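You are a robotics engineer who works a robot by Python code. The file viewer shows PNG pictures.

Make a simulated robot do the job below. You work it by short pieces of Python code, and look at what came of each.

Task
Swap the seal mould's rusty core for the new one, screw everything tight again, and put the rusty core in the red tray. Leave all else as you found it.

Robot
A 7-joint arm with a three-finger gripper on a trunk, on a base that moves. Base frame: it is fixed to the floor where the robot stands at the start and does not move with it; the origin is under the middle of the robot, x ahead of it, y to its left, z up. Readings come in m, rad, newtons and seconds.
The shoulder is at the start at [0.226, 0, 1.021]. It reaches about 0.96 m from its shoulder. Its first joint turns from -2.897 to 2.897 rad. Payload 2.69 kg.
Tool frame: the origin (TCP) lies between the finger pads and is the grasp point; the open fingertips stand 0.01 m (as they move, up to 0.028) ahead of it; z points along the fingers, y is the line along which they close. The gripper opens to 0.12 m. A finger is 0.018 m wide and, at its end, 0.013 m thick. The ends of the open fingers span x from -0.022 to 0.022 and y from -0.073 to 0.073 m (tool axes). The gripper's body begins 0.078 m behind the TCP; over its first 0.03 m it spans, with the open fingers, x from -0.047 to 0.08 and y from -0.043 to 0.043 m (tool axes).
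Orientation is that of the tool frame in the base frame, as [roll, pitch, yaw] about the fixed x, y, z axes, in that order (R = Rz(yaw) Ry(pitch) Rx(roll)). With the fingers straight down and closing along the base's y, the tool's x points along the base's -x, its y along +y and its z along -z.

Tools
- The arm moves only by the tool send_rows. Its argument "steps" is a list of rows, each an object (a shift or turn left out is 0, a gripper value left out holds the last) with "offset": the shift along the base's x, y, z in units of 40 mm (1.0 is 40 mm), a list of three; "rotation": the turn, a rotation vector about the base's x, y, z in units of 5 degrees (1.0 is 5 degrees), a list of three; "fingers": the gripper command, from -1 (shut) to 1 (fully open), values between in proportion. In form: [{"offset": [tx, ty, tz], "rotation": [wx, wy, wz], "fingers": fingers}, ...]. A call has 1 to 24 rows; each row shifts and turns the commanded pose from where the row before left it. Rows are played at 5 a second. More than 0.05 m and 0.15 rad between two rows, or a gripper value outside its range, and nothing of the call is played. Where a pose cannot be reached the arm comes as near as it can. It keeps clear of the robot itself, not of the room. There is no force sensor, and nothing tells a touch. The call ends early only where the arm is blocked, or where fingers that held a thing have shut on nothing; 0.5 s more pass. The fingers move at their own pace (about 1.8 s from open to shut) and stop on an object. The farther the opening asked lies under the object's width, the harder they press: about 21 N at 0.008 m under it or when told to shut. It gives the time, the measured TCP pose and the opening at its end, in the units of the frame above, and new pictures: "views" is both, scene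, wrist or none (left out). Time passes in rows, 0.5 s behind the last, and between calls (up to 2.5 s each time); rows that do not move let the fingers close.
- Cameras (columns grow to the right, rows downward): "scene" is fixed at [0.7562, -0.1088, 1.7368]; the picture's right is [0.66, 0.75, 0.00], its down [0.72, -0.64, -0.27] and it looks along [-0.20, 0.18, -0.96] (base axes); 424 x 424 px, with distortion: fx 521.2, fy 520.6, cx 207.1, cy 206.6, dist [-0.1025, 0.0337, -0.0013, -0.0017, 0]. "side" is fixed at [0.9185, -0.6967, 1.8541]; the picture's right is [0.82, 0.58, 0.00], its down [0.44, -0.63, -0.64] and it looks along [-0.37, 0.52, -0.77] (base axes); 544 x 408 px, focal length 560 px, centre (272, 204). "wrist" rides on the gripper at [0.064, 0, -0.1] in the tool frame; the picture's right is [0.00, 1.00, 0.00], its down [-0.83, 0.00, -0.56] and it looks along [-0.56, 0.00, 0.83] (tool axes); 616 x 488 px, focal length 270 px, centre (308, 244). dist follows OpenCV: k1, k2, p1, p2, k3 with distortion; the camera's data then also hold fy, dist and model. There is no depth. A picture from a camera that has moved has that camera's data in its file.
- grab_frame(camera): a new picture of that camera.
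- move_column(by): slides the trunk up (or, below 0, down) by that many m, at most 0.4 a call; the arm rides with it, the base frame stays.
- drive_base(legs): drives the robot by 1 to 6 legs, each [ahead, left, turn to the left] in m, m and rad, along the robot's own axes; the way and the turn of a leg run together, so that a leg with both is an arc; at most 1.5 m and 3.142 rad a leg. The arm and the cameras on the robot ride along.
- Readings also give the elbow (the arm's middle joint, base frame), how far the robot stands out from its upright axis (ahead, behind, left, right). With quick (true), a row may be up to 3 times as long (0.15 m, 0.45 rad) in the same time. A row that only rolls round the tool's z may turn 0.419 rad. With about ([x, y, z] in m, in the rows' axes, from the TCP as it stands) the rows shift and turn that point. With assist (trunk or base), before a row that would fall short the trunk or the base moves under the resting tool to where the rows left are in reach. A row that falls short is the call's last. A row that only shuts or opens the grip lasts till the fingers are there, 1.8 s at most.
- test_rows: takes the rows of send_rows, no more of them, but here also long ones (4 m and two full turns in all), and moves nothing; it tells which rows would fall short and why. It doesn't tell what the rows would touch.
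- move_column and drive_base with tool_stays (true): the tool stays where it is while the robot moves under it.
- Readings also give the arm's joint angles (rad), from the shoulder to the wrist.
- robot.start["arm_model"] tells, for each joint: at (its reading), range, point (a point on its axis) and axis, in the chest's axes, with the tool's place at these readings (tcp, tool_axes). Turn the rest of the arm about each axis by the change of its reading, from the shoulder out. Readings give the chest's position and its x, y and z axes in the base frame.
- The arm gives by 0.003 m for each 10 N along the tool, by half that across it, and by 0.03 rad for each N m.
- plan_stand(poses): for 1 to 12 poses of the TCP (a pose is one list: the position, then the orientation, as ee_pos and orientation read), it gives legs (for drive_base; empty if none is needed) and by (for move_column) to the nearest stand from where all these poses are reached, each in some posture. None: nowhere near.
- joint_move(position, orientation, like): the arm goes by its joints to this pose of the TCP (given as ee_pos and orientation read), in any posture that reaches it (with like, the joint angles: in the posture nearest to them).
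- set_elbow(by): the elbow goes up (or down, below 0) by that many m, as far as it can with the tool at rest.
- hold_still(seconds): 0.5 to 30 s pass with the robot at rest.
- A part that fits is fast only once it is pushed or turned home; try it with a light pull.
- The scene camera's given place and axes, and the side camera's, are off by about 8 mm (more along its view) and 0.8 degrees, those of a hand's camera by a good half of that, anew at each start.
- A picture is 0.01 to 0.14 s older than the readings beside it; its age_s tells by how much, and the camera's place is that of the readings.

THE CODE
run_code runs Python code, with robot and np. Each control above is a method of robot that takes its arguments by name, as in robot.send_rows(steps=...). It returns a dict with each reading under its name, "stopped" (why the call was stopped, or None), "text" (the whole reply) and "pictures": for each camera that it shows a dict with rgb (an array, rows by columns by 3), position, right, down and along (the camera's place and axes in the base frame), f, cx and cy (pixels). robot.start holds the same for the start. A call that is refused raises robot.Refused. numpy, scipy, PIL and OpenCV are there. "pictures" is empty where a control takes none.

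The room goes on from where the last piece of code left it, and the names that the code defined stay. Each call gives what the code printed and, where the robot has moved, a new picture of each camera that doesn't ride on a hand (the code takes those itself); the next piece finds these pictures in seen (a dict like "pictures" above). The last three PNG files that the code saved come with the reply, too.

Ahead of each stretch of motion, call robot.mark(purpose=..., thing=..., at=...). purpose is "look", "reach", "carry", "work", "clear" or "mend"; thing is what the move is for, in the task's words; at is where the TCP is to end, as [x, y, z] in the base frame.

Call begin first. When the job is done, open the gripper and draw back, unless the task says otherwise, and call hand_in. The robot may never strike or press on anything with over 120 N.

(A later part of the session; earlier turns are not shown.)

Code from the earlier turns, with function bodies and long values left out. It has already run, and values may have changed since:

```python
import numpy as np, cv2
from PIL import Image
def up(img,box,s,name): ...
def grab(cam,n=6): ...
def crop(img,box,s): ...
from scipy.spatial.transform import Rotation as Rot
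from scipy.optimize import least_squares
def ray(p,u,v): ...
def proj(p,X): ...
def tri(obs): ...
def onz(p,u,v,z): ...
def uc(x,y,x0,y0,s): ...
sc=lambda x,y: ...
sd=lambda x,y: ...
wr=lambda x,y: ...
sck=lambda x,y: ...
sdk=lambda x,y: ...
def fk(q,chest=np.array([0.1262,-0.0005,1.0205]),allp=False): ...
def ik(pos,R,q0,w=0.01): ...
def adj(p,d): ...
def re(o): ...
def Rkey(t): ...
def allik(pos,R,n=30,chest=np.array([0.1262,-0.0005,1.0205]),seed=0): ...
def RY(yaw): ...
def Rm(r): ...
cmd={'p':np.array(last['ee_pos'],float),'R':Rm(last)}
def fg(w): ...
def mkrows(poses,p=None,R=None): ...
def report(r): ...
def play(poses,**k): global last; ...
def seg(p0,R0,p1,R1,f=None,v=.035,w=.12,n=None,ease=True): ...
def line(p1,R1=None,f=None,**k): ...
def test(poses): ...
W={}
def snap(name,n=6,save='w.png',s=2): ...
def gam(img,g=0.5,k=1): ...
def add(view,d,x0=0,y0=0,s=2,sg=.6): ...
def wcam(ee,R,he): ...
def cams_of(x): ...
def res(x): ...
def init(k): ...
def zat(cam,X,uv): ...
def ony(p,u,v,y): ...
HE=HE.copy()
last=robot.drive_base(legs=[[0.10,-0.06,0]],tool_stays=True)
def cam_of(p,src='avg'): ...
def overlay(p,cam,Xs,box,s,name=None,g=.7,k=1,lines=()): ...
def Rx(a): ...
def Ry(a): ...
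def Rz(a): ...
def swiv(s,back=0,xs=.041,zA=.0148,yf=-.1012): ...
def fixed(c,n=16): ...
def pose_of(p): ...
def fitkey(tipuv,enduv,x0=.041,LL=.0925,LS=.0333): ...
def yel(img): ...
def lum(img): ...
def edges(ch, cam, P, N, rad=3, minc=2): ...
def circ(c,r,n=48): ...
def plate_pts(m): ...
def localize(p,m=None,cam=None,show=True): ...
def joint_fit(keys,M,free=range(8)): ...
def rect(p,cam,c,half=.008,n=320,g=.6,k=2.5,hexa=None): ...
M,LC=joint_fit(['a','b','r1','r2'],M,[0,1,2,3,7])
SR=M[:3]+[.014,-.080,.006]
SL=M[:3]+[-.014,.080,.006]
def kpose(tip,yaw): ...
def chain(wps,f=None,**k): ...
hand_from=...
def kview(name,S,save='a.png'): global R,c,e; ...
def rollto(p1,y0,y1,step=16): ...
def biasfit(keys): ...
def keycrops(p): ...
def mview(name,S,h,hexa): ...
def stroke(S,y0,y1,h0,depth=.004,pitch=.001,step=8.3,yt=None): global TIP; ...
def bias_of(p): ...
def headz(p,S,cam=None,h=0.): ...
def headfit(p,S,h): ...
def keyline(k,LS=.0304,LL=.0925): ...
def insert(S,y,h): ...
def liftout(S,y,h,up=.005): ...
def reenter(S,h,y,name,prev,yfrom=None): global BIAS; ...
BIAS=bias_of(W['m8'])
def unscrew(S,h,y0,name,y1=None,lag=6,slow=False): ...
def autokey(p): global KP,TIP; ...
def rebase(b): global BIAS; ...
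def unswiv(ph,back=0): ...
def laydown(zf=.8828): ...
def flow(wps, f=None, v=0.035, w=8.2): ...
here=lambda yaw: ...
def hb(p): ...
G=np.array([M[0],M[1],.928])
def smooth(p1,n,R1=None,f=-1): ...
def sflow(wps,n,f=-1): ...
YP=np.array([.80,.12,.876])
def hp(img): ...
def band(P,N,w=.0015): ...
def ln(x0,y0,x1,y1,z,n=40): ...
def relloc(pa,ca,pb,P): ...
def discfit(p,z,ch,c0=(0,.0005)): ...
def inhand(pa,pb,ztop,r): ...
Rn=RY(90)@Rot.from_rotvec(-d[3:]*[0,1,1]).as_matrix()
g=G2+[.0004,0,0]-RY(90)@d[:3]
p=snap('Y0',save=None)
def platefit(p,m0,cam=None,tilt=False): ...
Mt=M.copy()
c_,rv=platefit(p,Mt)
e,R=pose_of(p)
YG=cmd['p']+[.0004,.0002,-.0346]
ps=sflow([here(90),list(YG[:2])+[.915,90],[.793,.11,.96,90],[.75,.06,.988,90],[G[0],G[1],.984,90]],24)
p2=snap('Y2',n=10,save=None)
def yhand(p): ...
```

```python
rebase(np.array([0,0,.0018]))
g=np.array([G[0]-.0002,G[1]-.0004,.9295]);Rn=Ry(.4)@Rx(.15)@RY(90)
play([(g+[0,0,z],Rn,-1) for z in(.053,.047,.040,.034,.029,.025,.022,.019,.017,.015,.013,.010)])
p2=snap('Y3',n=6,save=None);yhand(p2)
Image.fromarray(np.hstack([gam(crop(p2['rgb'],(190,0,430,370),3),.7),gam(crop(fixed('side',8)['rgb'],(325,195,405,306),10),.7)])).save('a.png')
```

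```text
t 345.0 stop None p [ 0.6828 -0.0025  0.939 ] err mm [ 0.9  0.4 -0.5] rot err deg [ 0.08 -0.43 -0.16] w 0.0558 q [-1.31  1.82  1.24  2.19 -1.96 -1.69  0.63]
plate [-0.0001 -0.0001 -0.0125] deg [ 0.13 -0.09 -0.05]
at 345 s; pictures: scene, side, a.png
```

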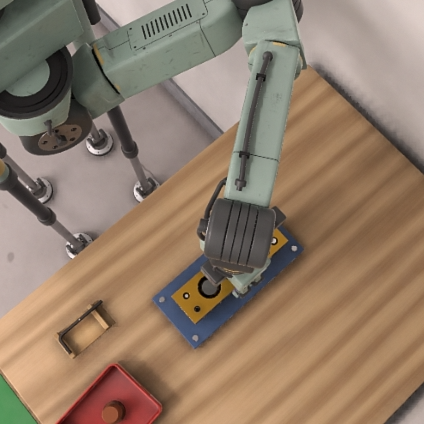

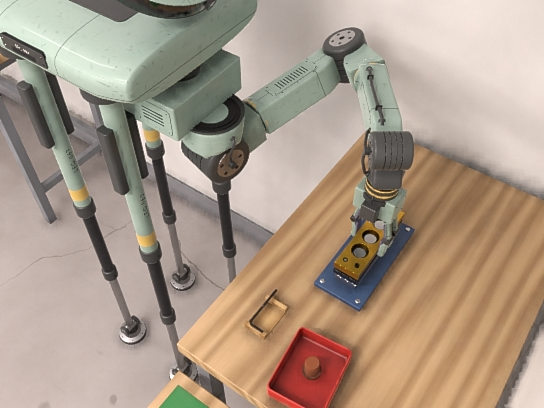

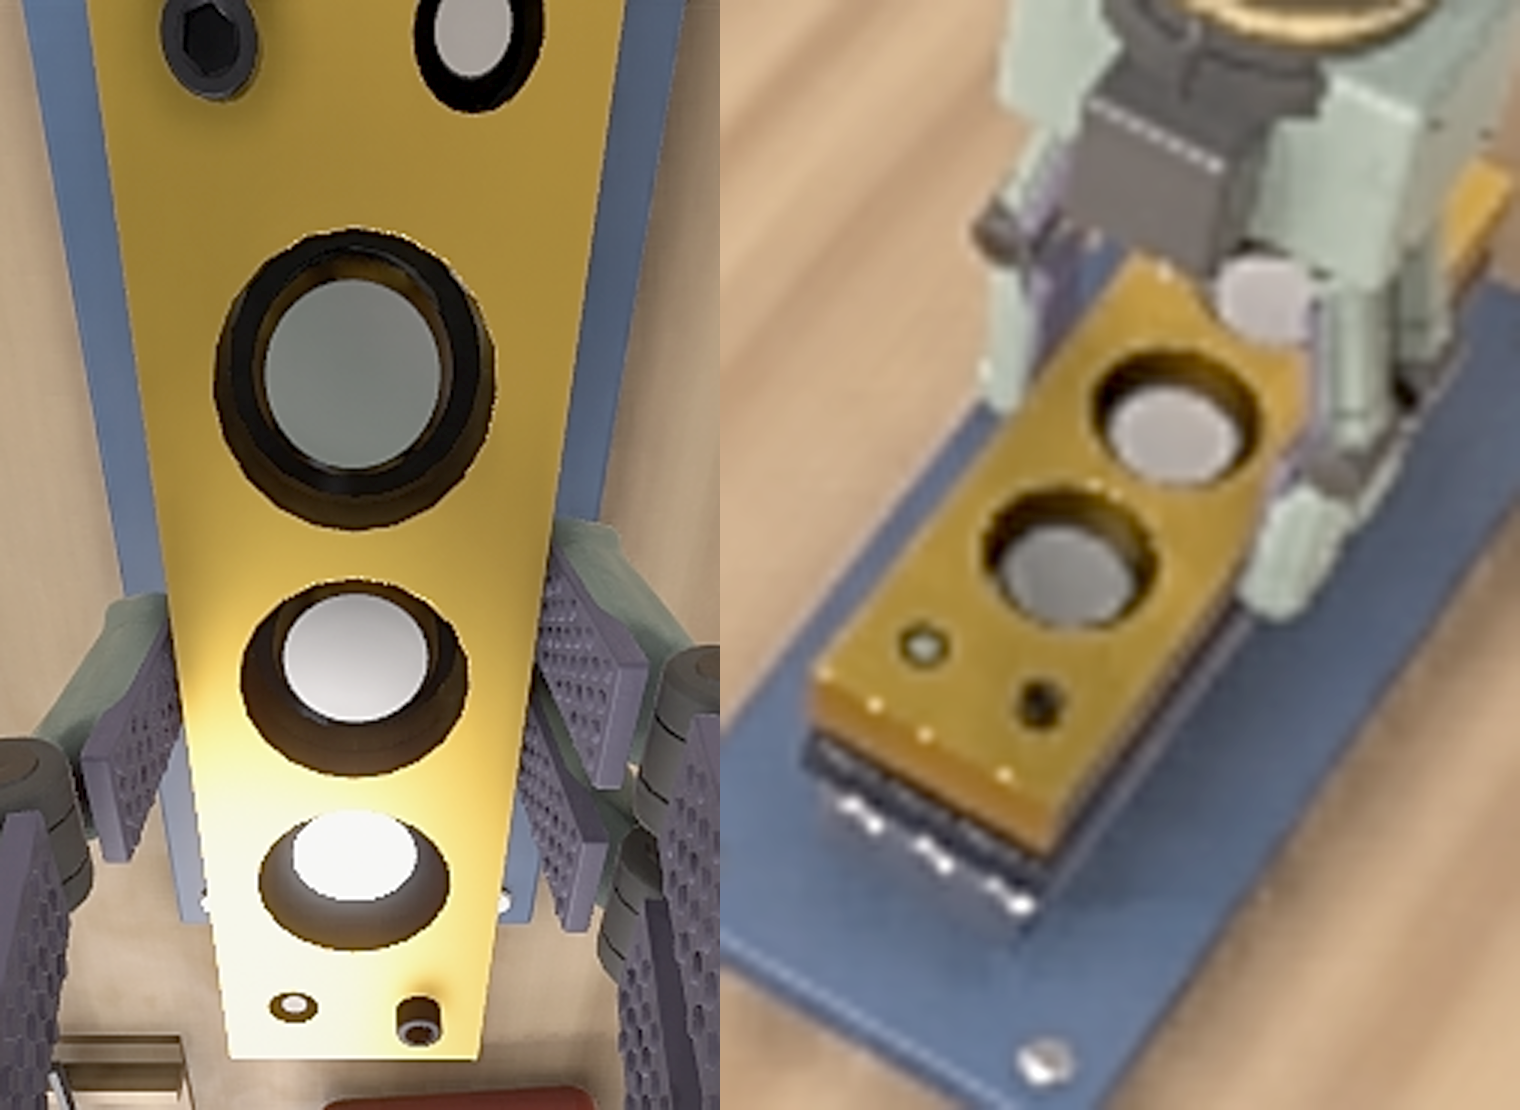

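```python
play([(g+[0,0,z],Rn,-1) for z in(.007,.004,.002,0,-.002)])
p2=snap('Y4',n=6,save=None);yhand(p2)
Image.fromarray(np.hstack([gam(crop(q['rgb'],(190,0,430,370),3),.7) for q in(W['P3'],p2)])).save('a.png')
```

```text
t 346.2 stop None p [ 0.6819 -0.0012  0.9293] err mm [-0.   1.7  1.8] rot err deg [ 0.08 -0.55 -0.16] w 0.0558 q [-1.31  1.8   1.26  2.21 -1.94 -1.68  0.63]
plate [-0.0001 -0.     -0.0125] deg [ 0.09 -0.21 -0.04]
at 346 s; pictures: scene, side, a.png
```

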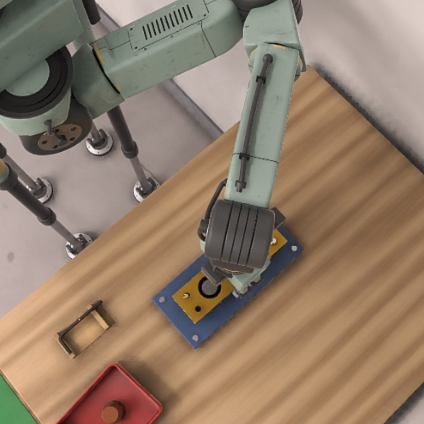

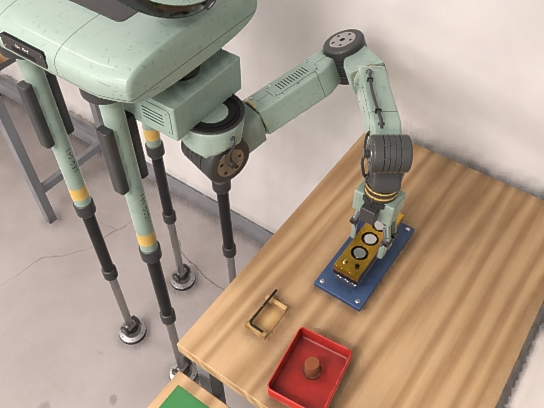

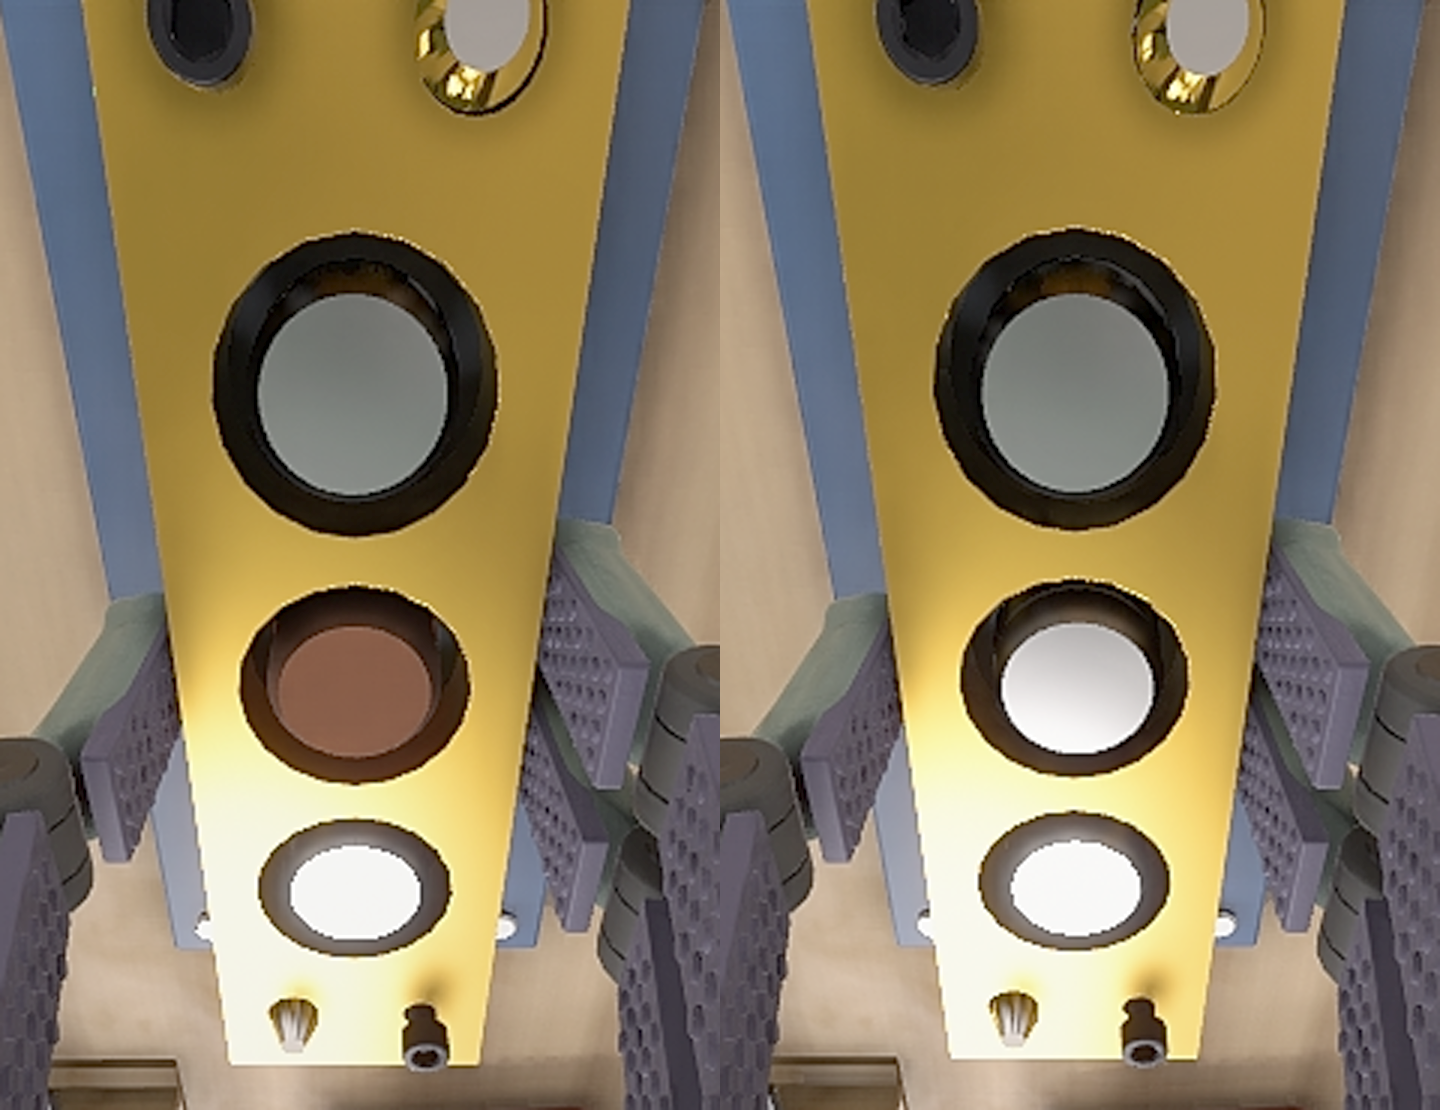

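```python
robot.mark(purpose='clear',thing="seal mould's yellow plate",at=[.682,-.003,.965])
play([(cmd['p']+[0,0,.001],Rn,fg(.074))]);p=snap('Y5',save=None);p['loc']=localize(p)[0];print(hb(p)*1e3);rebase(hb(p))
robot.mark(purpose='reach',thing='hex key',at=[.5772,-.2418,.882])
ps=flow([here(90),list(cmd['p'][:2])+[.965,90],[.655,-.08,.975,30],[.59,-.215,.945,-65],[.5772,-.2418,.915,-90]],f=fg(.02),v=.03)
ps=[(a,b,fg(.074) if i<3 else c_) for i,(a,b,c_) in enumerate(ps)]
if test(ps):
    play(ps);p=snap('K0',save=None)
    Image.fromarray(np.hstack([gam(crop(q['rgb'],(200,85,380,320),4),.7) for q in(W['c'],p)])).save('a.png')
```

```text
t 347.0 stop None p [ 0.6816 -0.0016  0.9269] err mm [-0.3  1.3 -1.6] rot err deg [ 0.31 -0.19 -0.1 ] w 0.0737 q [-1.31  1.8   1.26  2.2  -1.94 -1.68  0.62]
loc d [-0.0001  0.0012 -0.0006  0.0016  0.0007 -0.0029] n 244 med 0.22308769107475768
[ 0.4111  0.2947 -0.9153]
every row is in reach
t 352.3 stop None p [ 0.5774 -0.24    0.9187] err mm [-1.  -0.6  0.3] rot err deg [-0.    0.03 -0.59] w 0.0197 q [-0.57  1.66  1.18  2.37 -1.93 -1.78  2.82]
t 353.0 stop None p [ 0.5769 -0.2424  0.9146] err mm [-0.3 -0.6 -0.4] rot err deg [ 0.12  0.21 -0.64] w 0.0197 q [-0.56  1.67  1.19  2.37 -1.92 -1.76  2.86]
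at 353 s; pictures: scene, side, a.png
```

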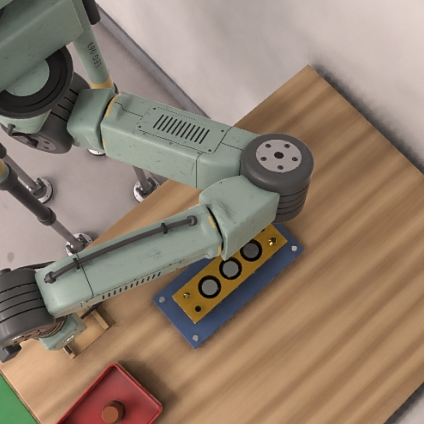

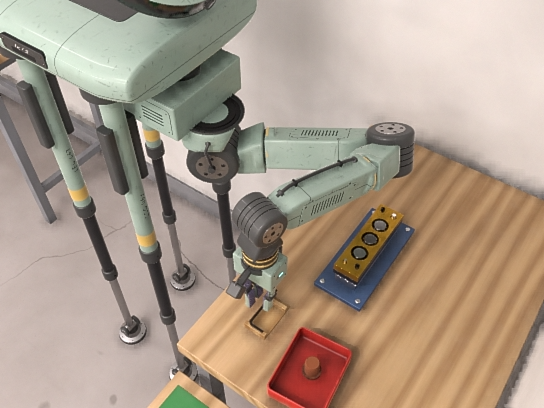

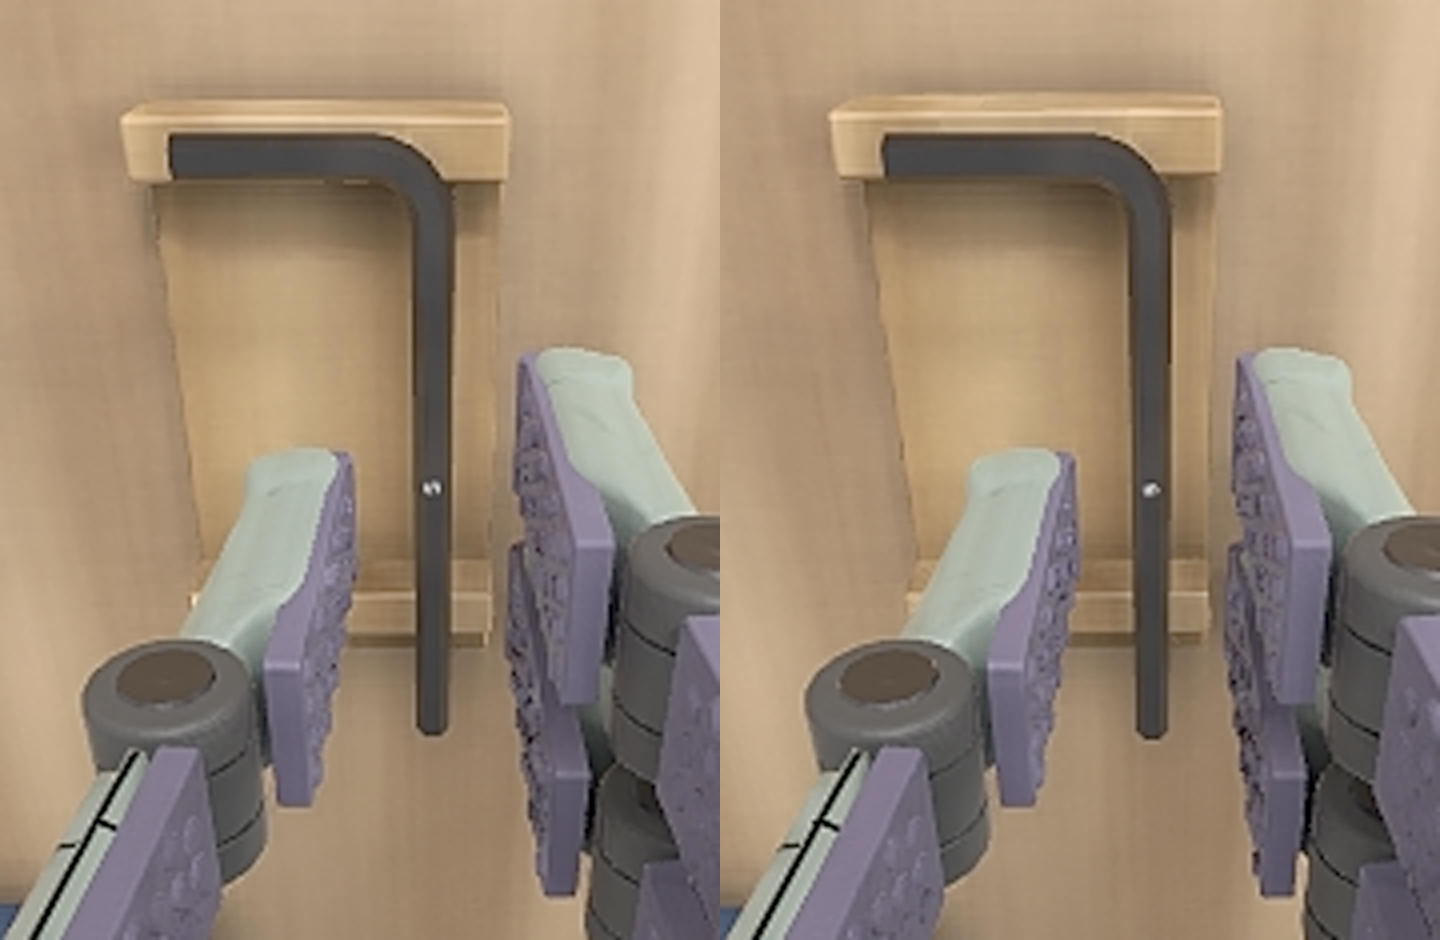

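```python
cmd['R']=Rz(-.5)@cmd['R']
KG=np.array([.5774,-.2408,.8822])
play(line(KG,RY(-90),v=.015,f=fg(.02))+[(KG,RY(-90),-1)]);p1=snap('K1',save=None)
robot.mark(purpose='carry',thing='hex key',at=[float(v) for v in swiv(0,.012)[0]])
a=swiv(0,.012)
ps=line([.58,-.23,.925],v=.02)[:-1];ps+=seg(ps[-1][0],RY(-90),a[0],a[1],-1,w=.13)
for q in ps:print((q[0]+q[1]@np.array([.041,-.033,.0148])).round(3),end='')
if abs(last['width']-.0056)<.0008:
    play(ps)
    robot.mark(purpose='work',thing='hex key',at=[float(v) for v in swiv(1)[0]])
    play([swiv(0,.006),swiv(0,.001)]+[swiv(s) for s in np.linspace(0,1,13)[1:-1]]+[swiv(1,-.0011)])
    p2=snap('K2',n=10,save=None)
    Image.fromarray(np.hstack([gam(crop(q['rgb'],(220,20,360,320),3),.7) for q in(p1,W['r2'],p2)])).save('a.png')
    p2['loc']=localize(p2)[0];print(hb(p2)*1e3);autokey(p2)
    Image.fromarray(np.hstack([keycrops(p2),rect(p2,p2['loc'],SR+[0,0,.0045],n=560,hexa=15)])).save('b.png')
```

```text
t 354.9 stop None p [ 0.5761 -0.2412  0.8832] err mm [-1.3 -0.4  1. ] rot err deg [ 0.23  0.26 -0.07] w 0.006 q [-0.58  1.62  1.26  2.41 -1.84 -1.74  2.86]
[ 0.611 -0.28   0.875][ 0.612 -0.276  0.889][ 0.613 -0.273  0.903][ 0.616 -0.267  0.904][ 0.623 -0.256  0.906][ 0.63  -0.244  0.907][ 0.636 -0.232  0.908][ 0.641 -0.219  0.909][ 0.646 -0.207  0.91 ][ 0.65  -0.194  0.91 ][ 0.654 -0.181  0.91 ][ 0.657 -0.169  0.91 ][ 0.659 -0.156  0.91 ][ 0.661 -0.144  0.909][ 0.662 -0.132  0.909][ 0.663 -0.12   0.908][ 0.663 -0.114  0.908]t 358.8 stop None p [ 0.6219 -0.1288  0.9389] err mm [-0.1  1.4 -1.4] rot err deg [-0.31 -0.06 -0.  ] w 0.0058 q [-1.36  1.33  1.13  2.41 -2.08 -1.42  2.04]
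t 362.0 stop None p [ 0.6211 -0.1034  0.9598] err mm [-0.9 -0.8  0.5] rot err deg [-0.38 -0.17 -0.29] w 0.005 q [-1.12  1.84  1.1   2.34 -2.09 -1.69  1.83]
loc d [ 0.0001 -0.0004 -0.0006  0.0014  0.0005 -0.003 ] n 181 med 0.12728743472109505
[-0.1732 -1.0447 -0.2298]
tipuv [306.5 112.7] end 297.85 n 16 con 52 tip [42.43 -0.84 50.09]
at 362 s; pictures: scene, side, a.png, b.png
```

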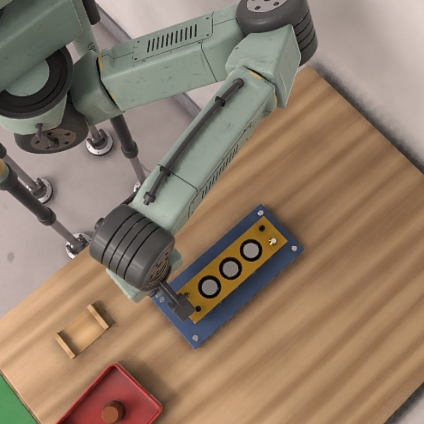

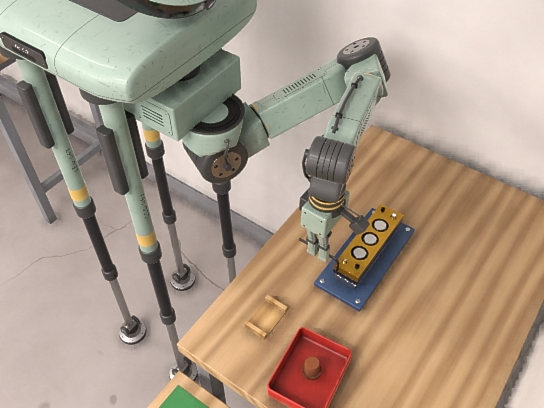

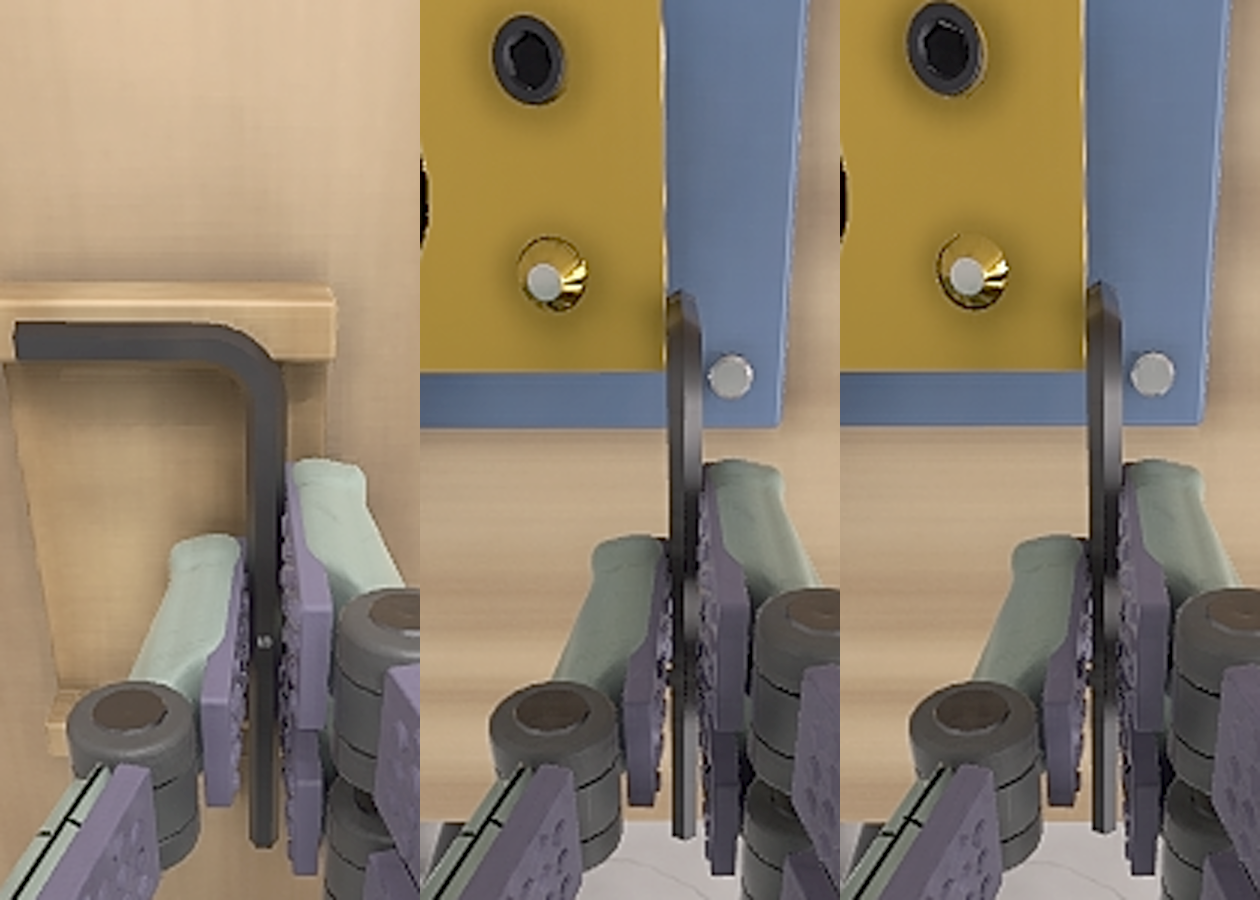

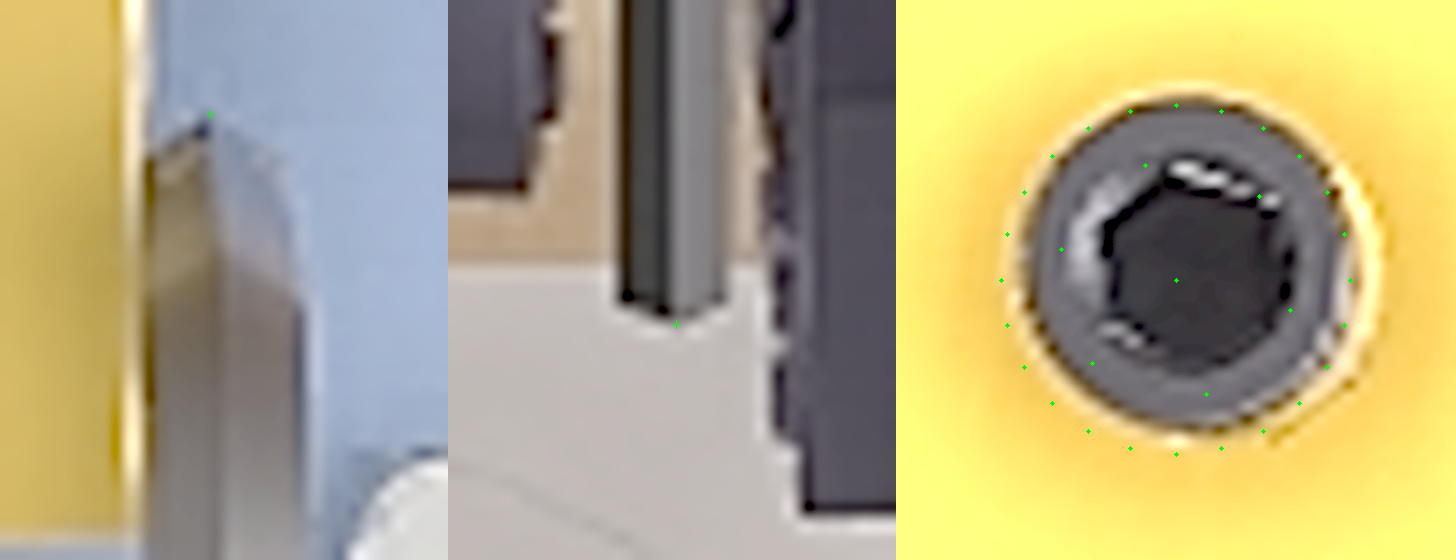

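```python
rebase(bias_of(W['K2']))
def headxy(p,S,h,full=False):
    cam=p['loc'];ch=-p['rgb'][...,0].astype(float);e,R=hand_from(cam);N=circ(S,1,72)[1]
    if not full:N=N[N@R[:,0]>-.6]
    d=S-cam['position'];d[2]=0;far=N@d>0
    def pp(x):
        P=S+x[2]*N+np.r_[x[:2],0];P[:,2]=M[2]+h+np.where(far,.0057,.0012);return P
    x=np.array([0,0,.00478])
    for rad in(3,2,1.5):
        E,n,ok=edges(ch,cam,pp(x),N,rad,5)
        x=least_squares(lambda x:np.r_[((proj(cam,pp(x)[ok])-E[ok])*n[ok]).sum(1)/.3],x,loss='cauchy',x_scale=.001).x
    print('head off',(x*1e3).round(2));return S+np.r_[x[:2],0]
for k,S_,hh in[('q80',SR,.0045),('p0',SR,.0036),('Lq50',SL,.0031),('La0',SL,0),('m7s',SR,.004)]:headxy(W[k],S_,hh)
SRn=headxy(W['K2'],SR,.0046,True)
robot.mark(purpose='carry',thing='hex key',at=[float(v) for v in kpose(SRn,245)[0]])
h=.0046
p0=cmd['p'].copy()
ps=[(p0+[0,-.002,.004],RY(0),-1),(p0+[0,-.003,.016],RY(0),-1),(p0+[.002,-.002,.028],RY(0),-1)]
cmd['p']=ps[-1][0];ps+=rollto(kpose(SRn+[0,0,h+.009],245)[0],0,165);cmd['p']=p0
play(ps,quick=True)
hR0=mview('t0',SRn,h,5);autokey(W['t0'])
```

```text
head off [-0.08  0.24  4.74]
head off [-0.06  0.08  4.77]
head off [-0.19  0.06  4.74]
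head off [0.1  0.05 4.73]
head off [-0.04  0.03  4.79]
head off [ 0.54 -0.14  4.7 ]
t 365.5 stop None p [ 0.7147 -0.0431  0.9858] err mm [ 0.9  0.7 -1.1] rot err deg [ 0.32 -0.26 -0.16] w 0.005 q [-1.17  1.95  1.23  2.04 -2.06 -1.68 -0.7 ]
loc d [-0.0011 -0.0001 -0.0005  0.0008  0.0056 -0.0016] n 293 med 0.12404396922045287
rise 5.26 side 0.18 tan 0.44 n 36 med 0.02
tipuv [307.  112.4] end 297.85 n 16 con 93 tip [42.55 -0.61 50.14]
at 365 s; pictures: scene, side, b.png
```

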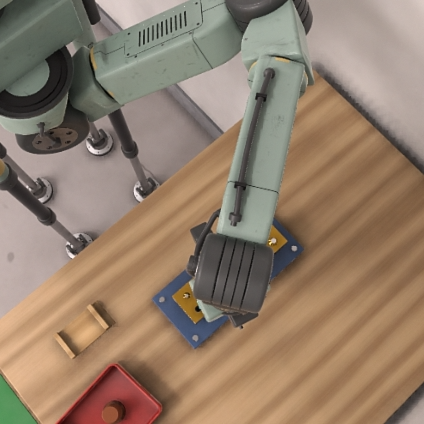

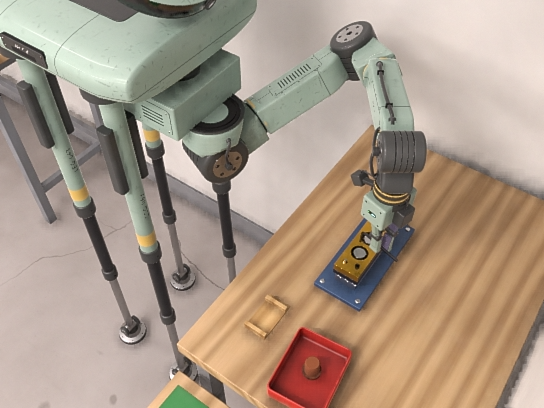

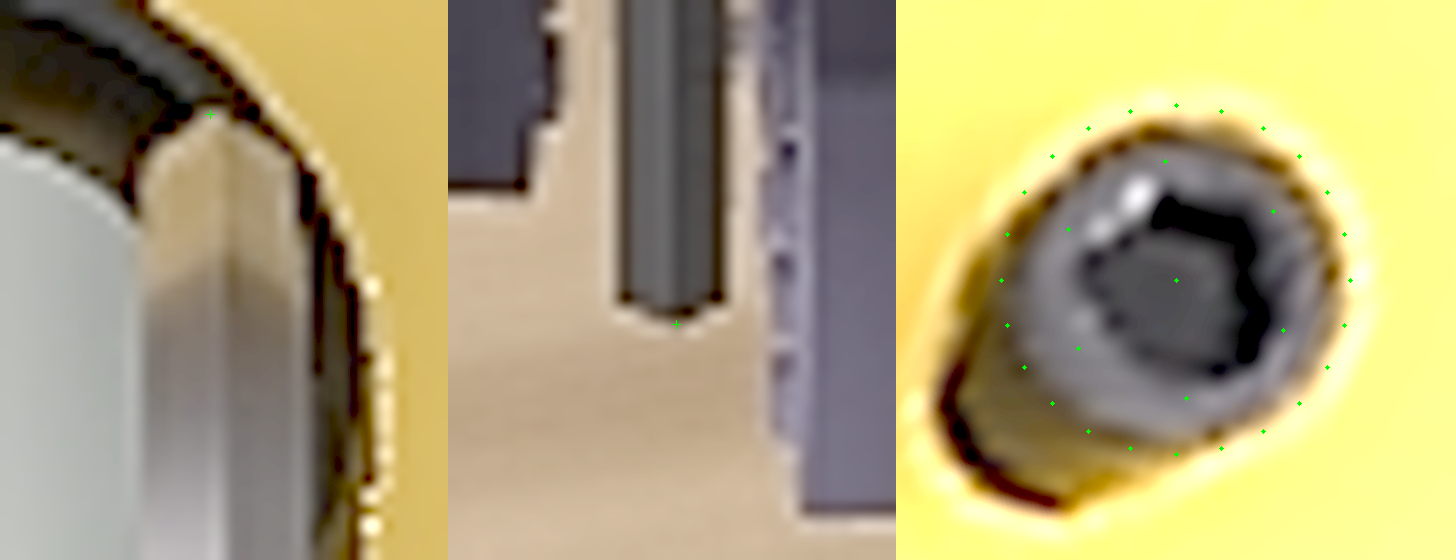

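```python
def enter(S,h,y,name,prev,yfrom):
    global BIAS
    BIAS=bias_of(W[prev]);rebase(BIAS)
    play(rollto(kpose(S+[0,0,h+.0045],y)[0],yfrom,y)+[kpose(S+[0,0,h+.002],y)],quick=True)
    b=kview(name+'0',S+[0,0,h],'a.png');rebase(b*[1,1,.67]);S2=headxy(W[name+'0'],S,h)
    play(insert(S2,y,h));b=kview(name+'1',S2+[0,0,h],'c.png');print('dz',b[2]*1e3);return b[2],S2
robot.mark(purpose='work',thing='right screw of the seal mould',at=[float(v) for v in kpose(SR,-50)[0]])
h=.0048
dz,SRn=enter(SRn,h,251,'ta','t0',165)
```

```text
t 367.5 stop None p [ 0.7094 -0.0427  0.9803] err mm [-0.5 -0.5  0.2] rot err deg [ 0.16  0.28 -0.15] w 0.005 q [-1.19  1.96  1.24  2.06 -2.07 -1.66 -2.2 ]
loc d [-0.0003  0.0003 -0.0006  0.0003  0.0016 -0.0051] n 168 med 0.12880457639514314
tip-screw mm [-0.3  -0.56  2.41] bias [-0.3  -0.56  0.41] yaw -108.8
head off [-0.03  0.05  4.74]
t 368.5 stop None p [ 0.71   -0.0417  0.9757] err mm [0.1 0.5 0.8] rot err deg [ 0.05  0.32 -0.15] w 0.005 q [-1.19  1.96  1.25  2.07 -2.06 -1.65 -2.2 ]
loc d [ 0.0001 -0.0004 -0.0013  0.0007  0.002  -0.0044] n 167 med 0.12159615229964732
tip-screw mm [-0.36 -0.27 -2.19] bias [-0.36 -0.27  1.01] yaw -108.8
dz 1.0063320630675636
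at 369 s; pictures: scene, side, a.png, c.png
```

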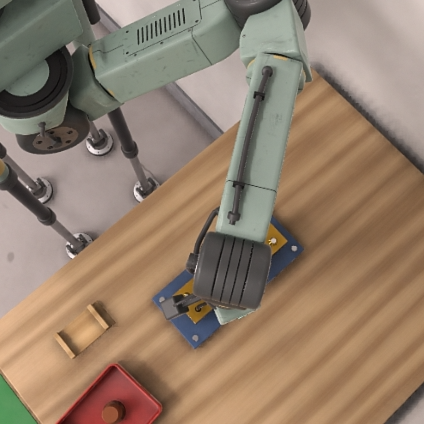

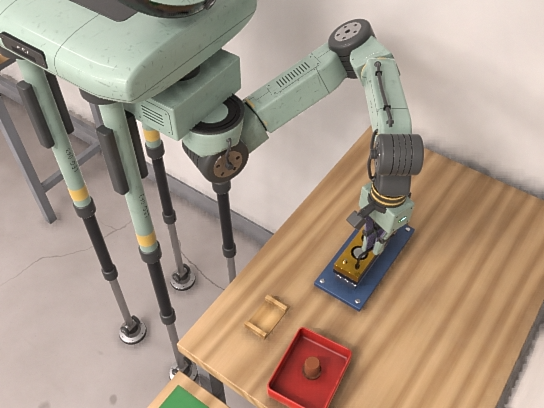

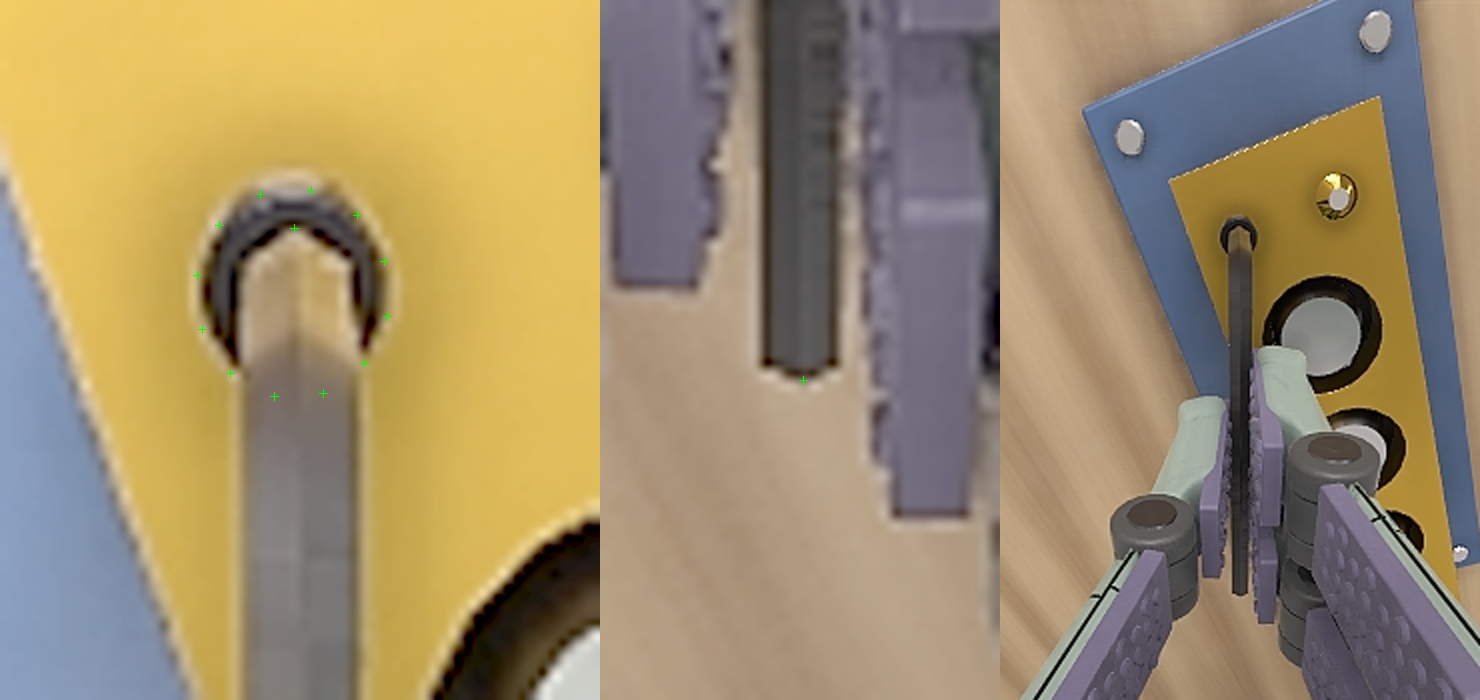

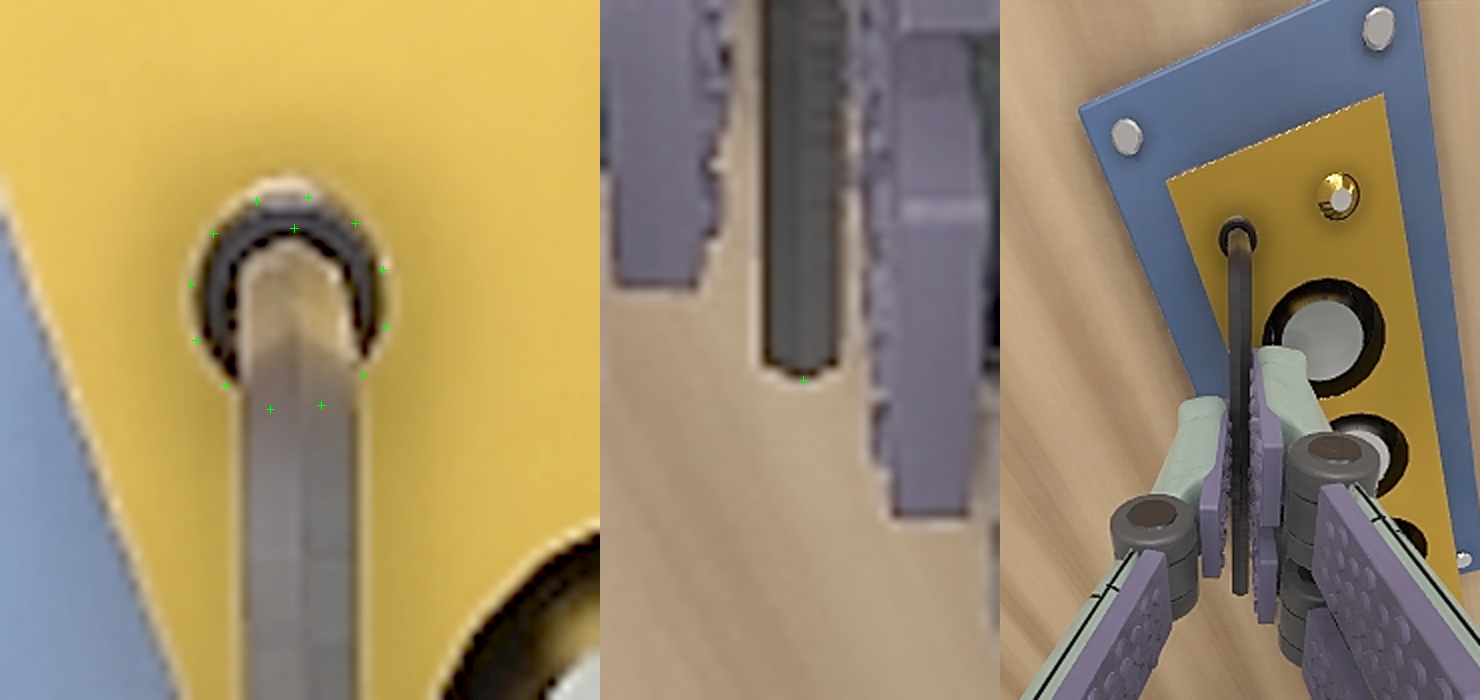

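```python
def screwin(S,h,y0,y1,name,lag=9,depth=.0035):
    yn=y1+300+lag
    ps=stroke(S,y0,y1,h,depth=depth,yt=-.0002)+liftout(S,y1+4,h-.0008)
    play(ps[:20]);kview(name+'s',S+[0,0,h-.0004]);S2=headxy(W[name+'s'],S,h-.0004);play(ps[20:])
    play(rollto(kpose(S-BIAS+[0,0,max(h+.007,.011)],yn)[0],y1+4,yn-80),quick=True)
    h2=mview(name,S,h-.0008,yn);autokey(W[name]);return h2,S2
h2,S2=screwin(SRn,h,251,-47,'t1',depth=.0046)
```

```text
t 372.9 stop None p [ 0.6925 -0.1246  0.9752] err mm [-1.   0.4  2.1] rot err deg [-0.19 -0.19 -0.19] w 0.005 q [-0.94  1.82  1.17  2.11 -2.   -1.77  0.39]
loc d [ 0.0001  0.0004  0.     -0.      0.0013 -0.0026] n 90 med 0.11858761407330687
tip-screw mm [-0.22 -0.56 -3.38] bias [-0.22 -0.56  1.28] yaw 85.5
head off [-0.   -0.48  4.74]
t 377.2 stop None p [ 0.6637 -0.0533  0.9831] err mm [-1.7  0.4  0.8] rot err deg [-0.16  0.3  -0.2 ] w 0.005 q [-1.16  1.77  1.08  2.19 -2.04 -1.84  2.75]
t 380.9 stop None p [ 0.7023 -0.0389  0.9872] err mm [-0.1  1.5  2.1] rot err deg [0.15 0.06 0.04] w 0.005 q [-1.21  1.97  1.22  2.07 -2.09 -1.66 -0.99]
loc d [-0.0006 -0.0006 -0.0005 -0.0031  0.0036 -0.0019] n 287 med 0.11717118761455828
rise 4.41 side 0.29 tan 0.44 n 36 med 0.12
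tipuv [308.2 111.5] end 296.85 n 16 con 67 tip [42.98  0.01 49.97]
at 381 s; pictures: scene, side, a.png, b.png
```

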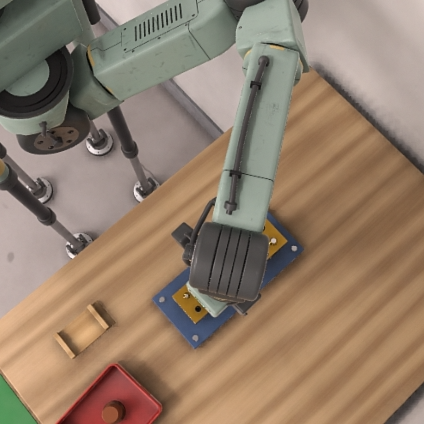

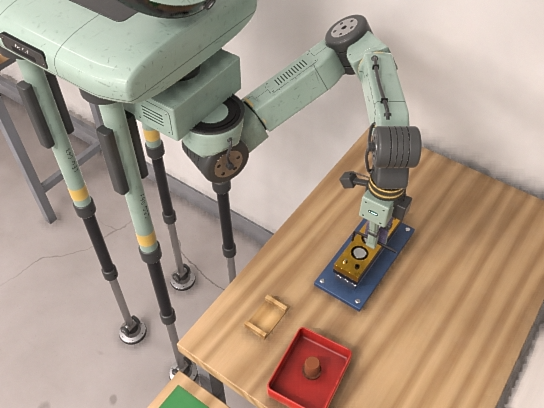

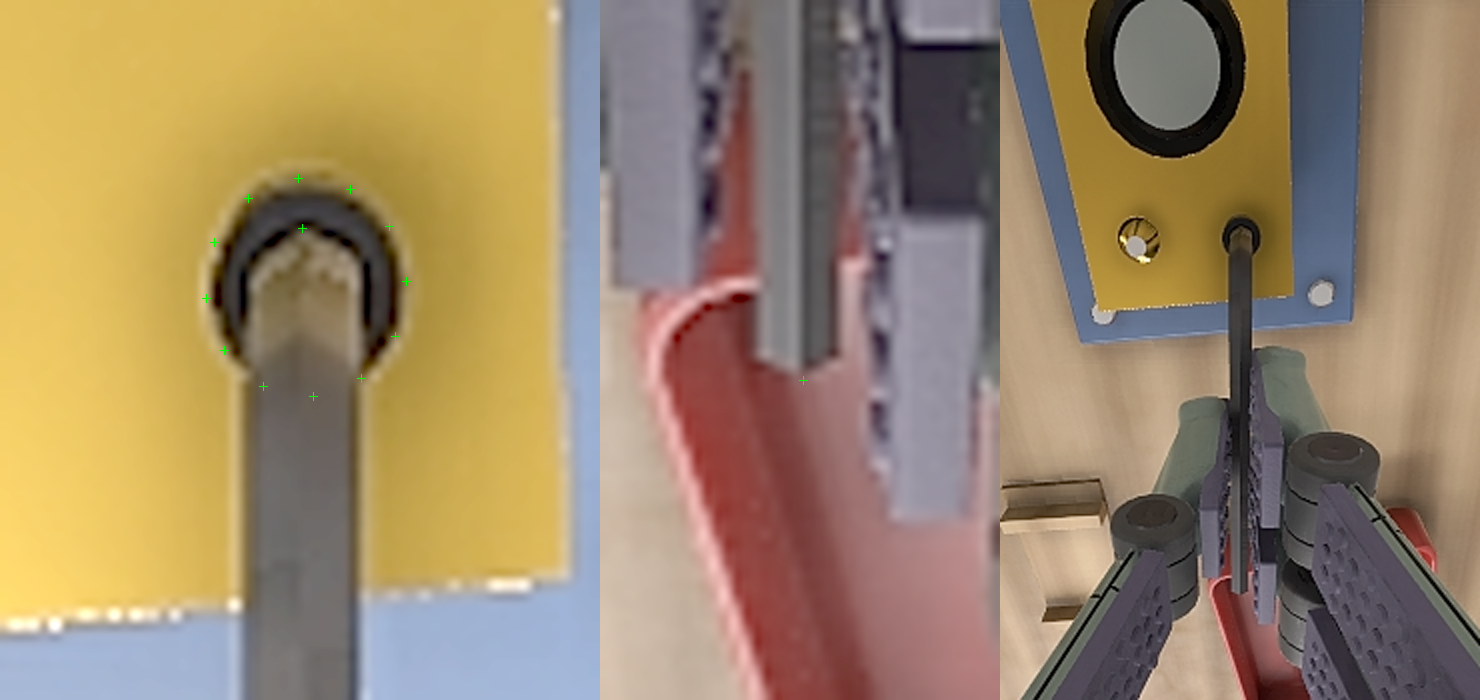

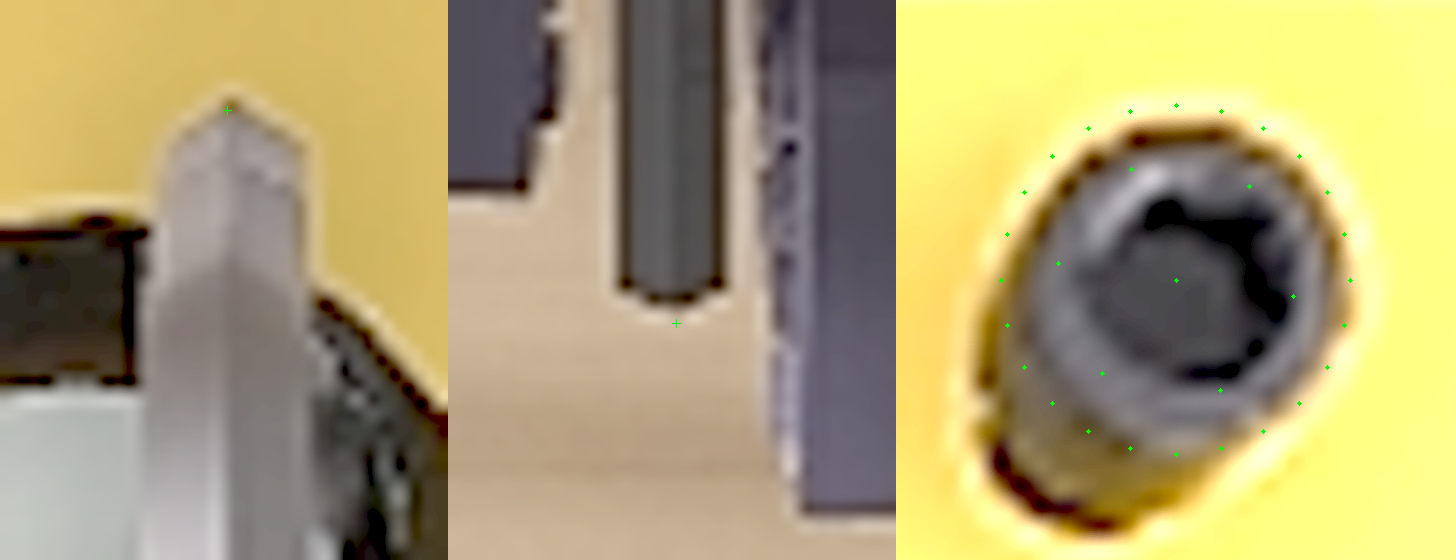

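```python
SRn=SR+[.0004,-.0004,0];h=.0042
dz,S2=enter(SRn,h,262,'tb','t1',182);headz(W['t1'],S2,h=h);headz(W['t1'],SRn,h=h)
if dz<.002:h2,S3=screwin(SRn,h,262,-47,'t2')
```

```text
t 382.5 stop None p [ 0.7028 -0.0401  0.9795] err mm [0.3 0.2 0.2] rot err deg [ 0.02  0.15 -0.15] w 0.005 q [-1.19  1.92  1.21  2.08 -2.05 -1.7  -2.41]
loc d [-0.0001 -0.0004 -0.0004  0.001   0.0028 -0.0025] n 131 med 0.12210960883363119
tip-screw mm [-0.23  0.02  1.99] bias [-0.23  0.02 -0.01] yaw -97.9
head off [0.08 0.23 4.75]
t 383.7 stop None p [ 0.7022 -0.0414  0.9749] err mm [-0.4 -1.3  0.8] rot err deg [ 0.02  0.15 -0.15] w 0.005 q [-1.19  1.91  1.22  2.09 -2.04 -1.69 -2.42]
loc d [-0.      0.      0.0001  0.0007  0.0027 -0.0017] n 130 med 0.12033347252962075
tip-screw mm [-0.17 -0.26 -2.83] bias [-0.17 -0.26  0.37] yaw -97.9
dz 0.36700836987847013
rise 4.38 side 0.22 tan 0.45 n 36 med 0.12
rise 4.26 side -0.02 tan 0.45 n 36 med 0.12
t 388.2 stop None p [ 0.7047 -0.1247  0.9727] err mm [ 1.   0.6 -0.7] rot err deg [-0.04 -0.1  -0.07] w 0.005 q [-0.93  1.85  1.2   2.07 -2.   -1.74  0.18]
loc d [ 0.0001  0.0003 -0.0003 -0.0002  0.0001 -0.0061] n 85 med 0.12231591981071317
tip-screw mm [ 0.67  0.   -3.42] bias [0.67 0.   0.14] yaw 99.6
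head off [0.07 0.07 4.75]
t 392.8 stop None p [ 0.665  -0.0517  0.9828] err mm [0.  2.  1.3] rot err deg [ 0.26  0.15 -0.14] w 0.005 q [-1.15  1.76  1.08  2.19 -2.02 -1.85  2.74]
t 396.5 stop None p [ 0.7033 -0.038   0.9844] err mm [1.  2.3 0.1] rot err deg [0.14 0.12 0.15] w 0.005 q [-1.21  1.96  1.22  2.08 -2.08 -1.67 -1.  ]
loc d [-0.0015 -0.001  -0.0013 -0.0024  0.0036 -0.0032] n 288 med 0.12353430264528374
rise 3.47 side -0.12 tan 0.45 n 36 med 0.11
tipuv [307.8 111.1] end 296.75 n 16 con 65 tip [43.17 -0.21 50.02]
at 396 s; pictures: scene, side, c.png, a.png, b.png
```

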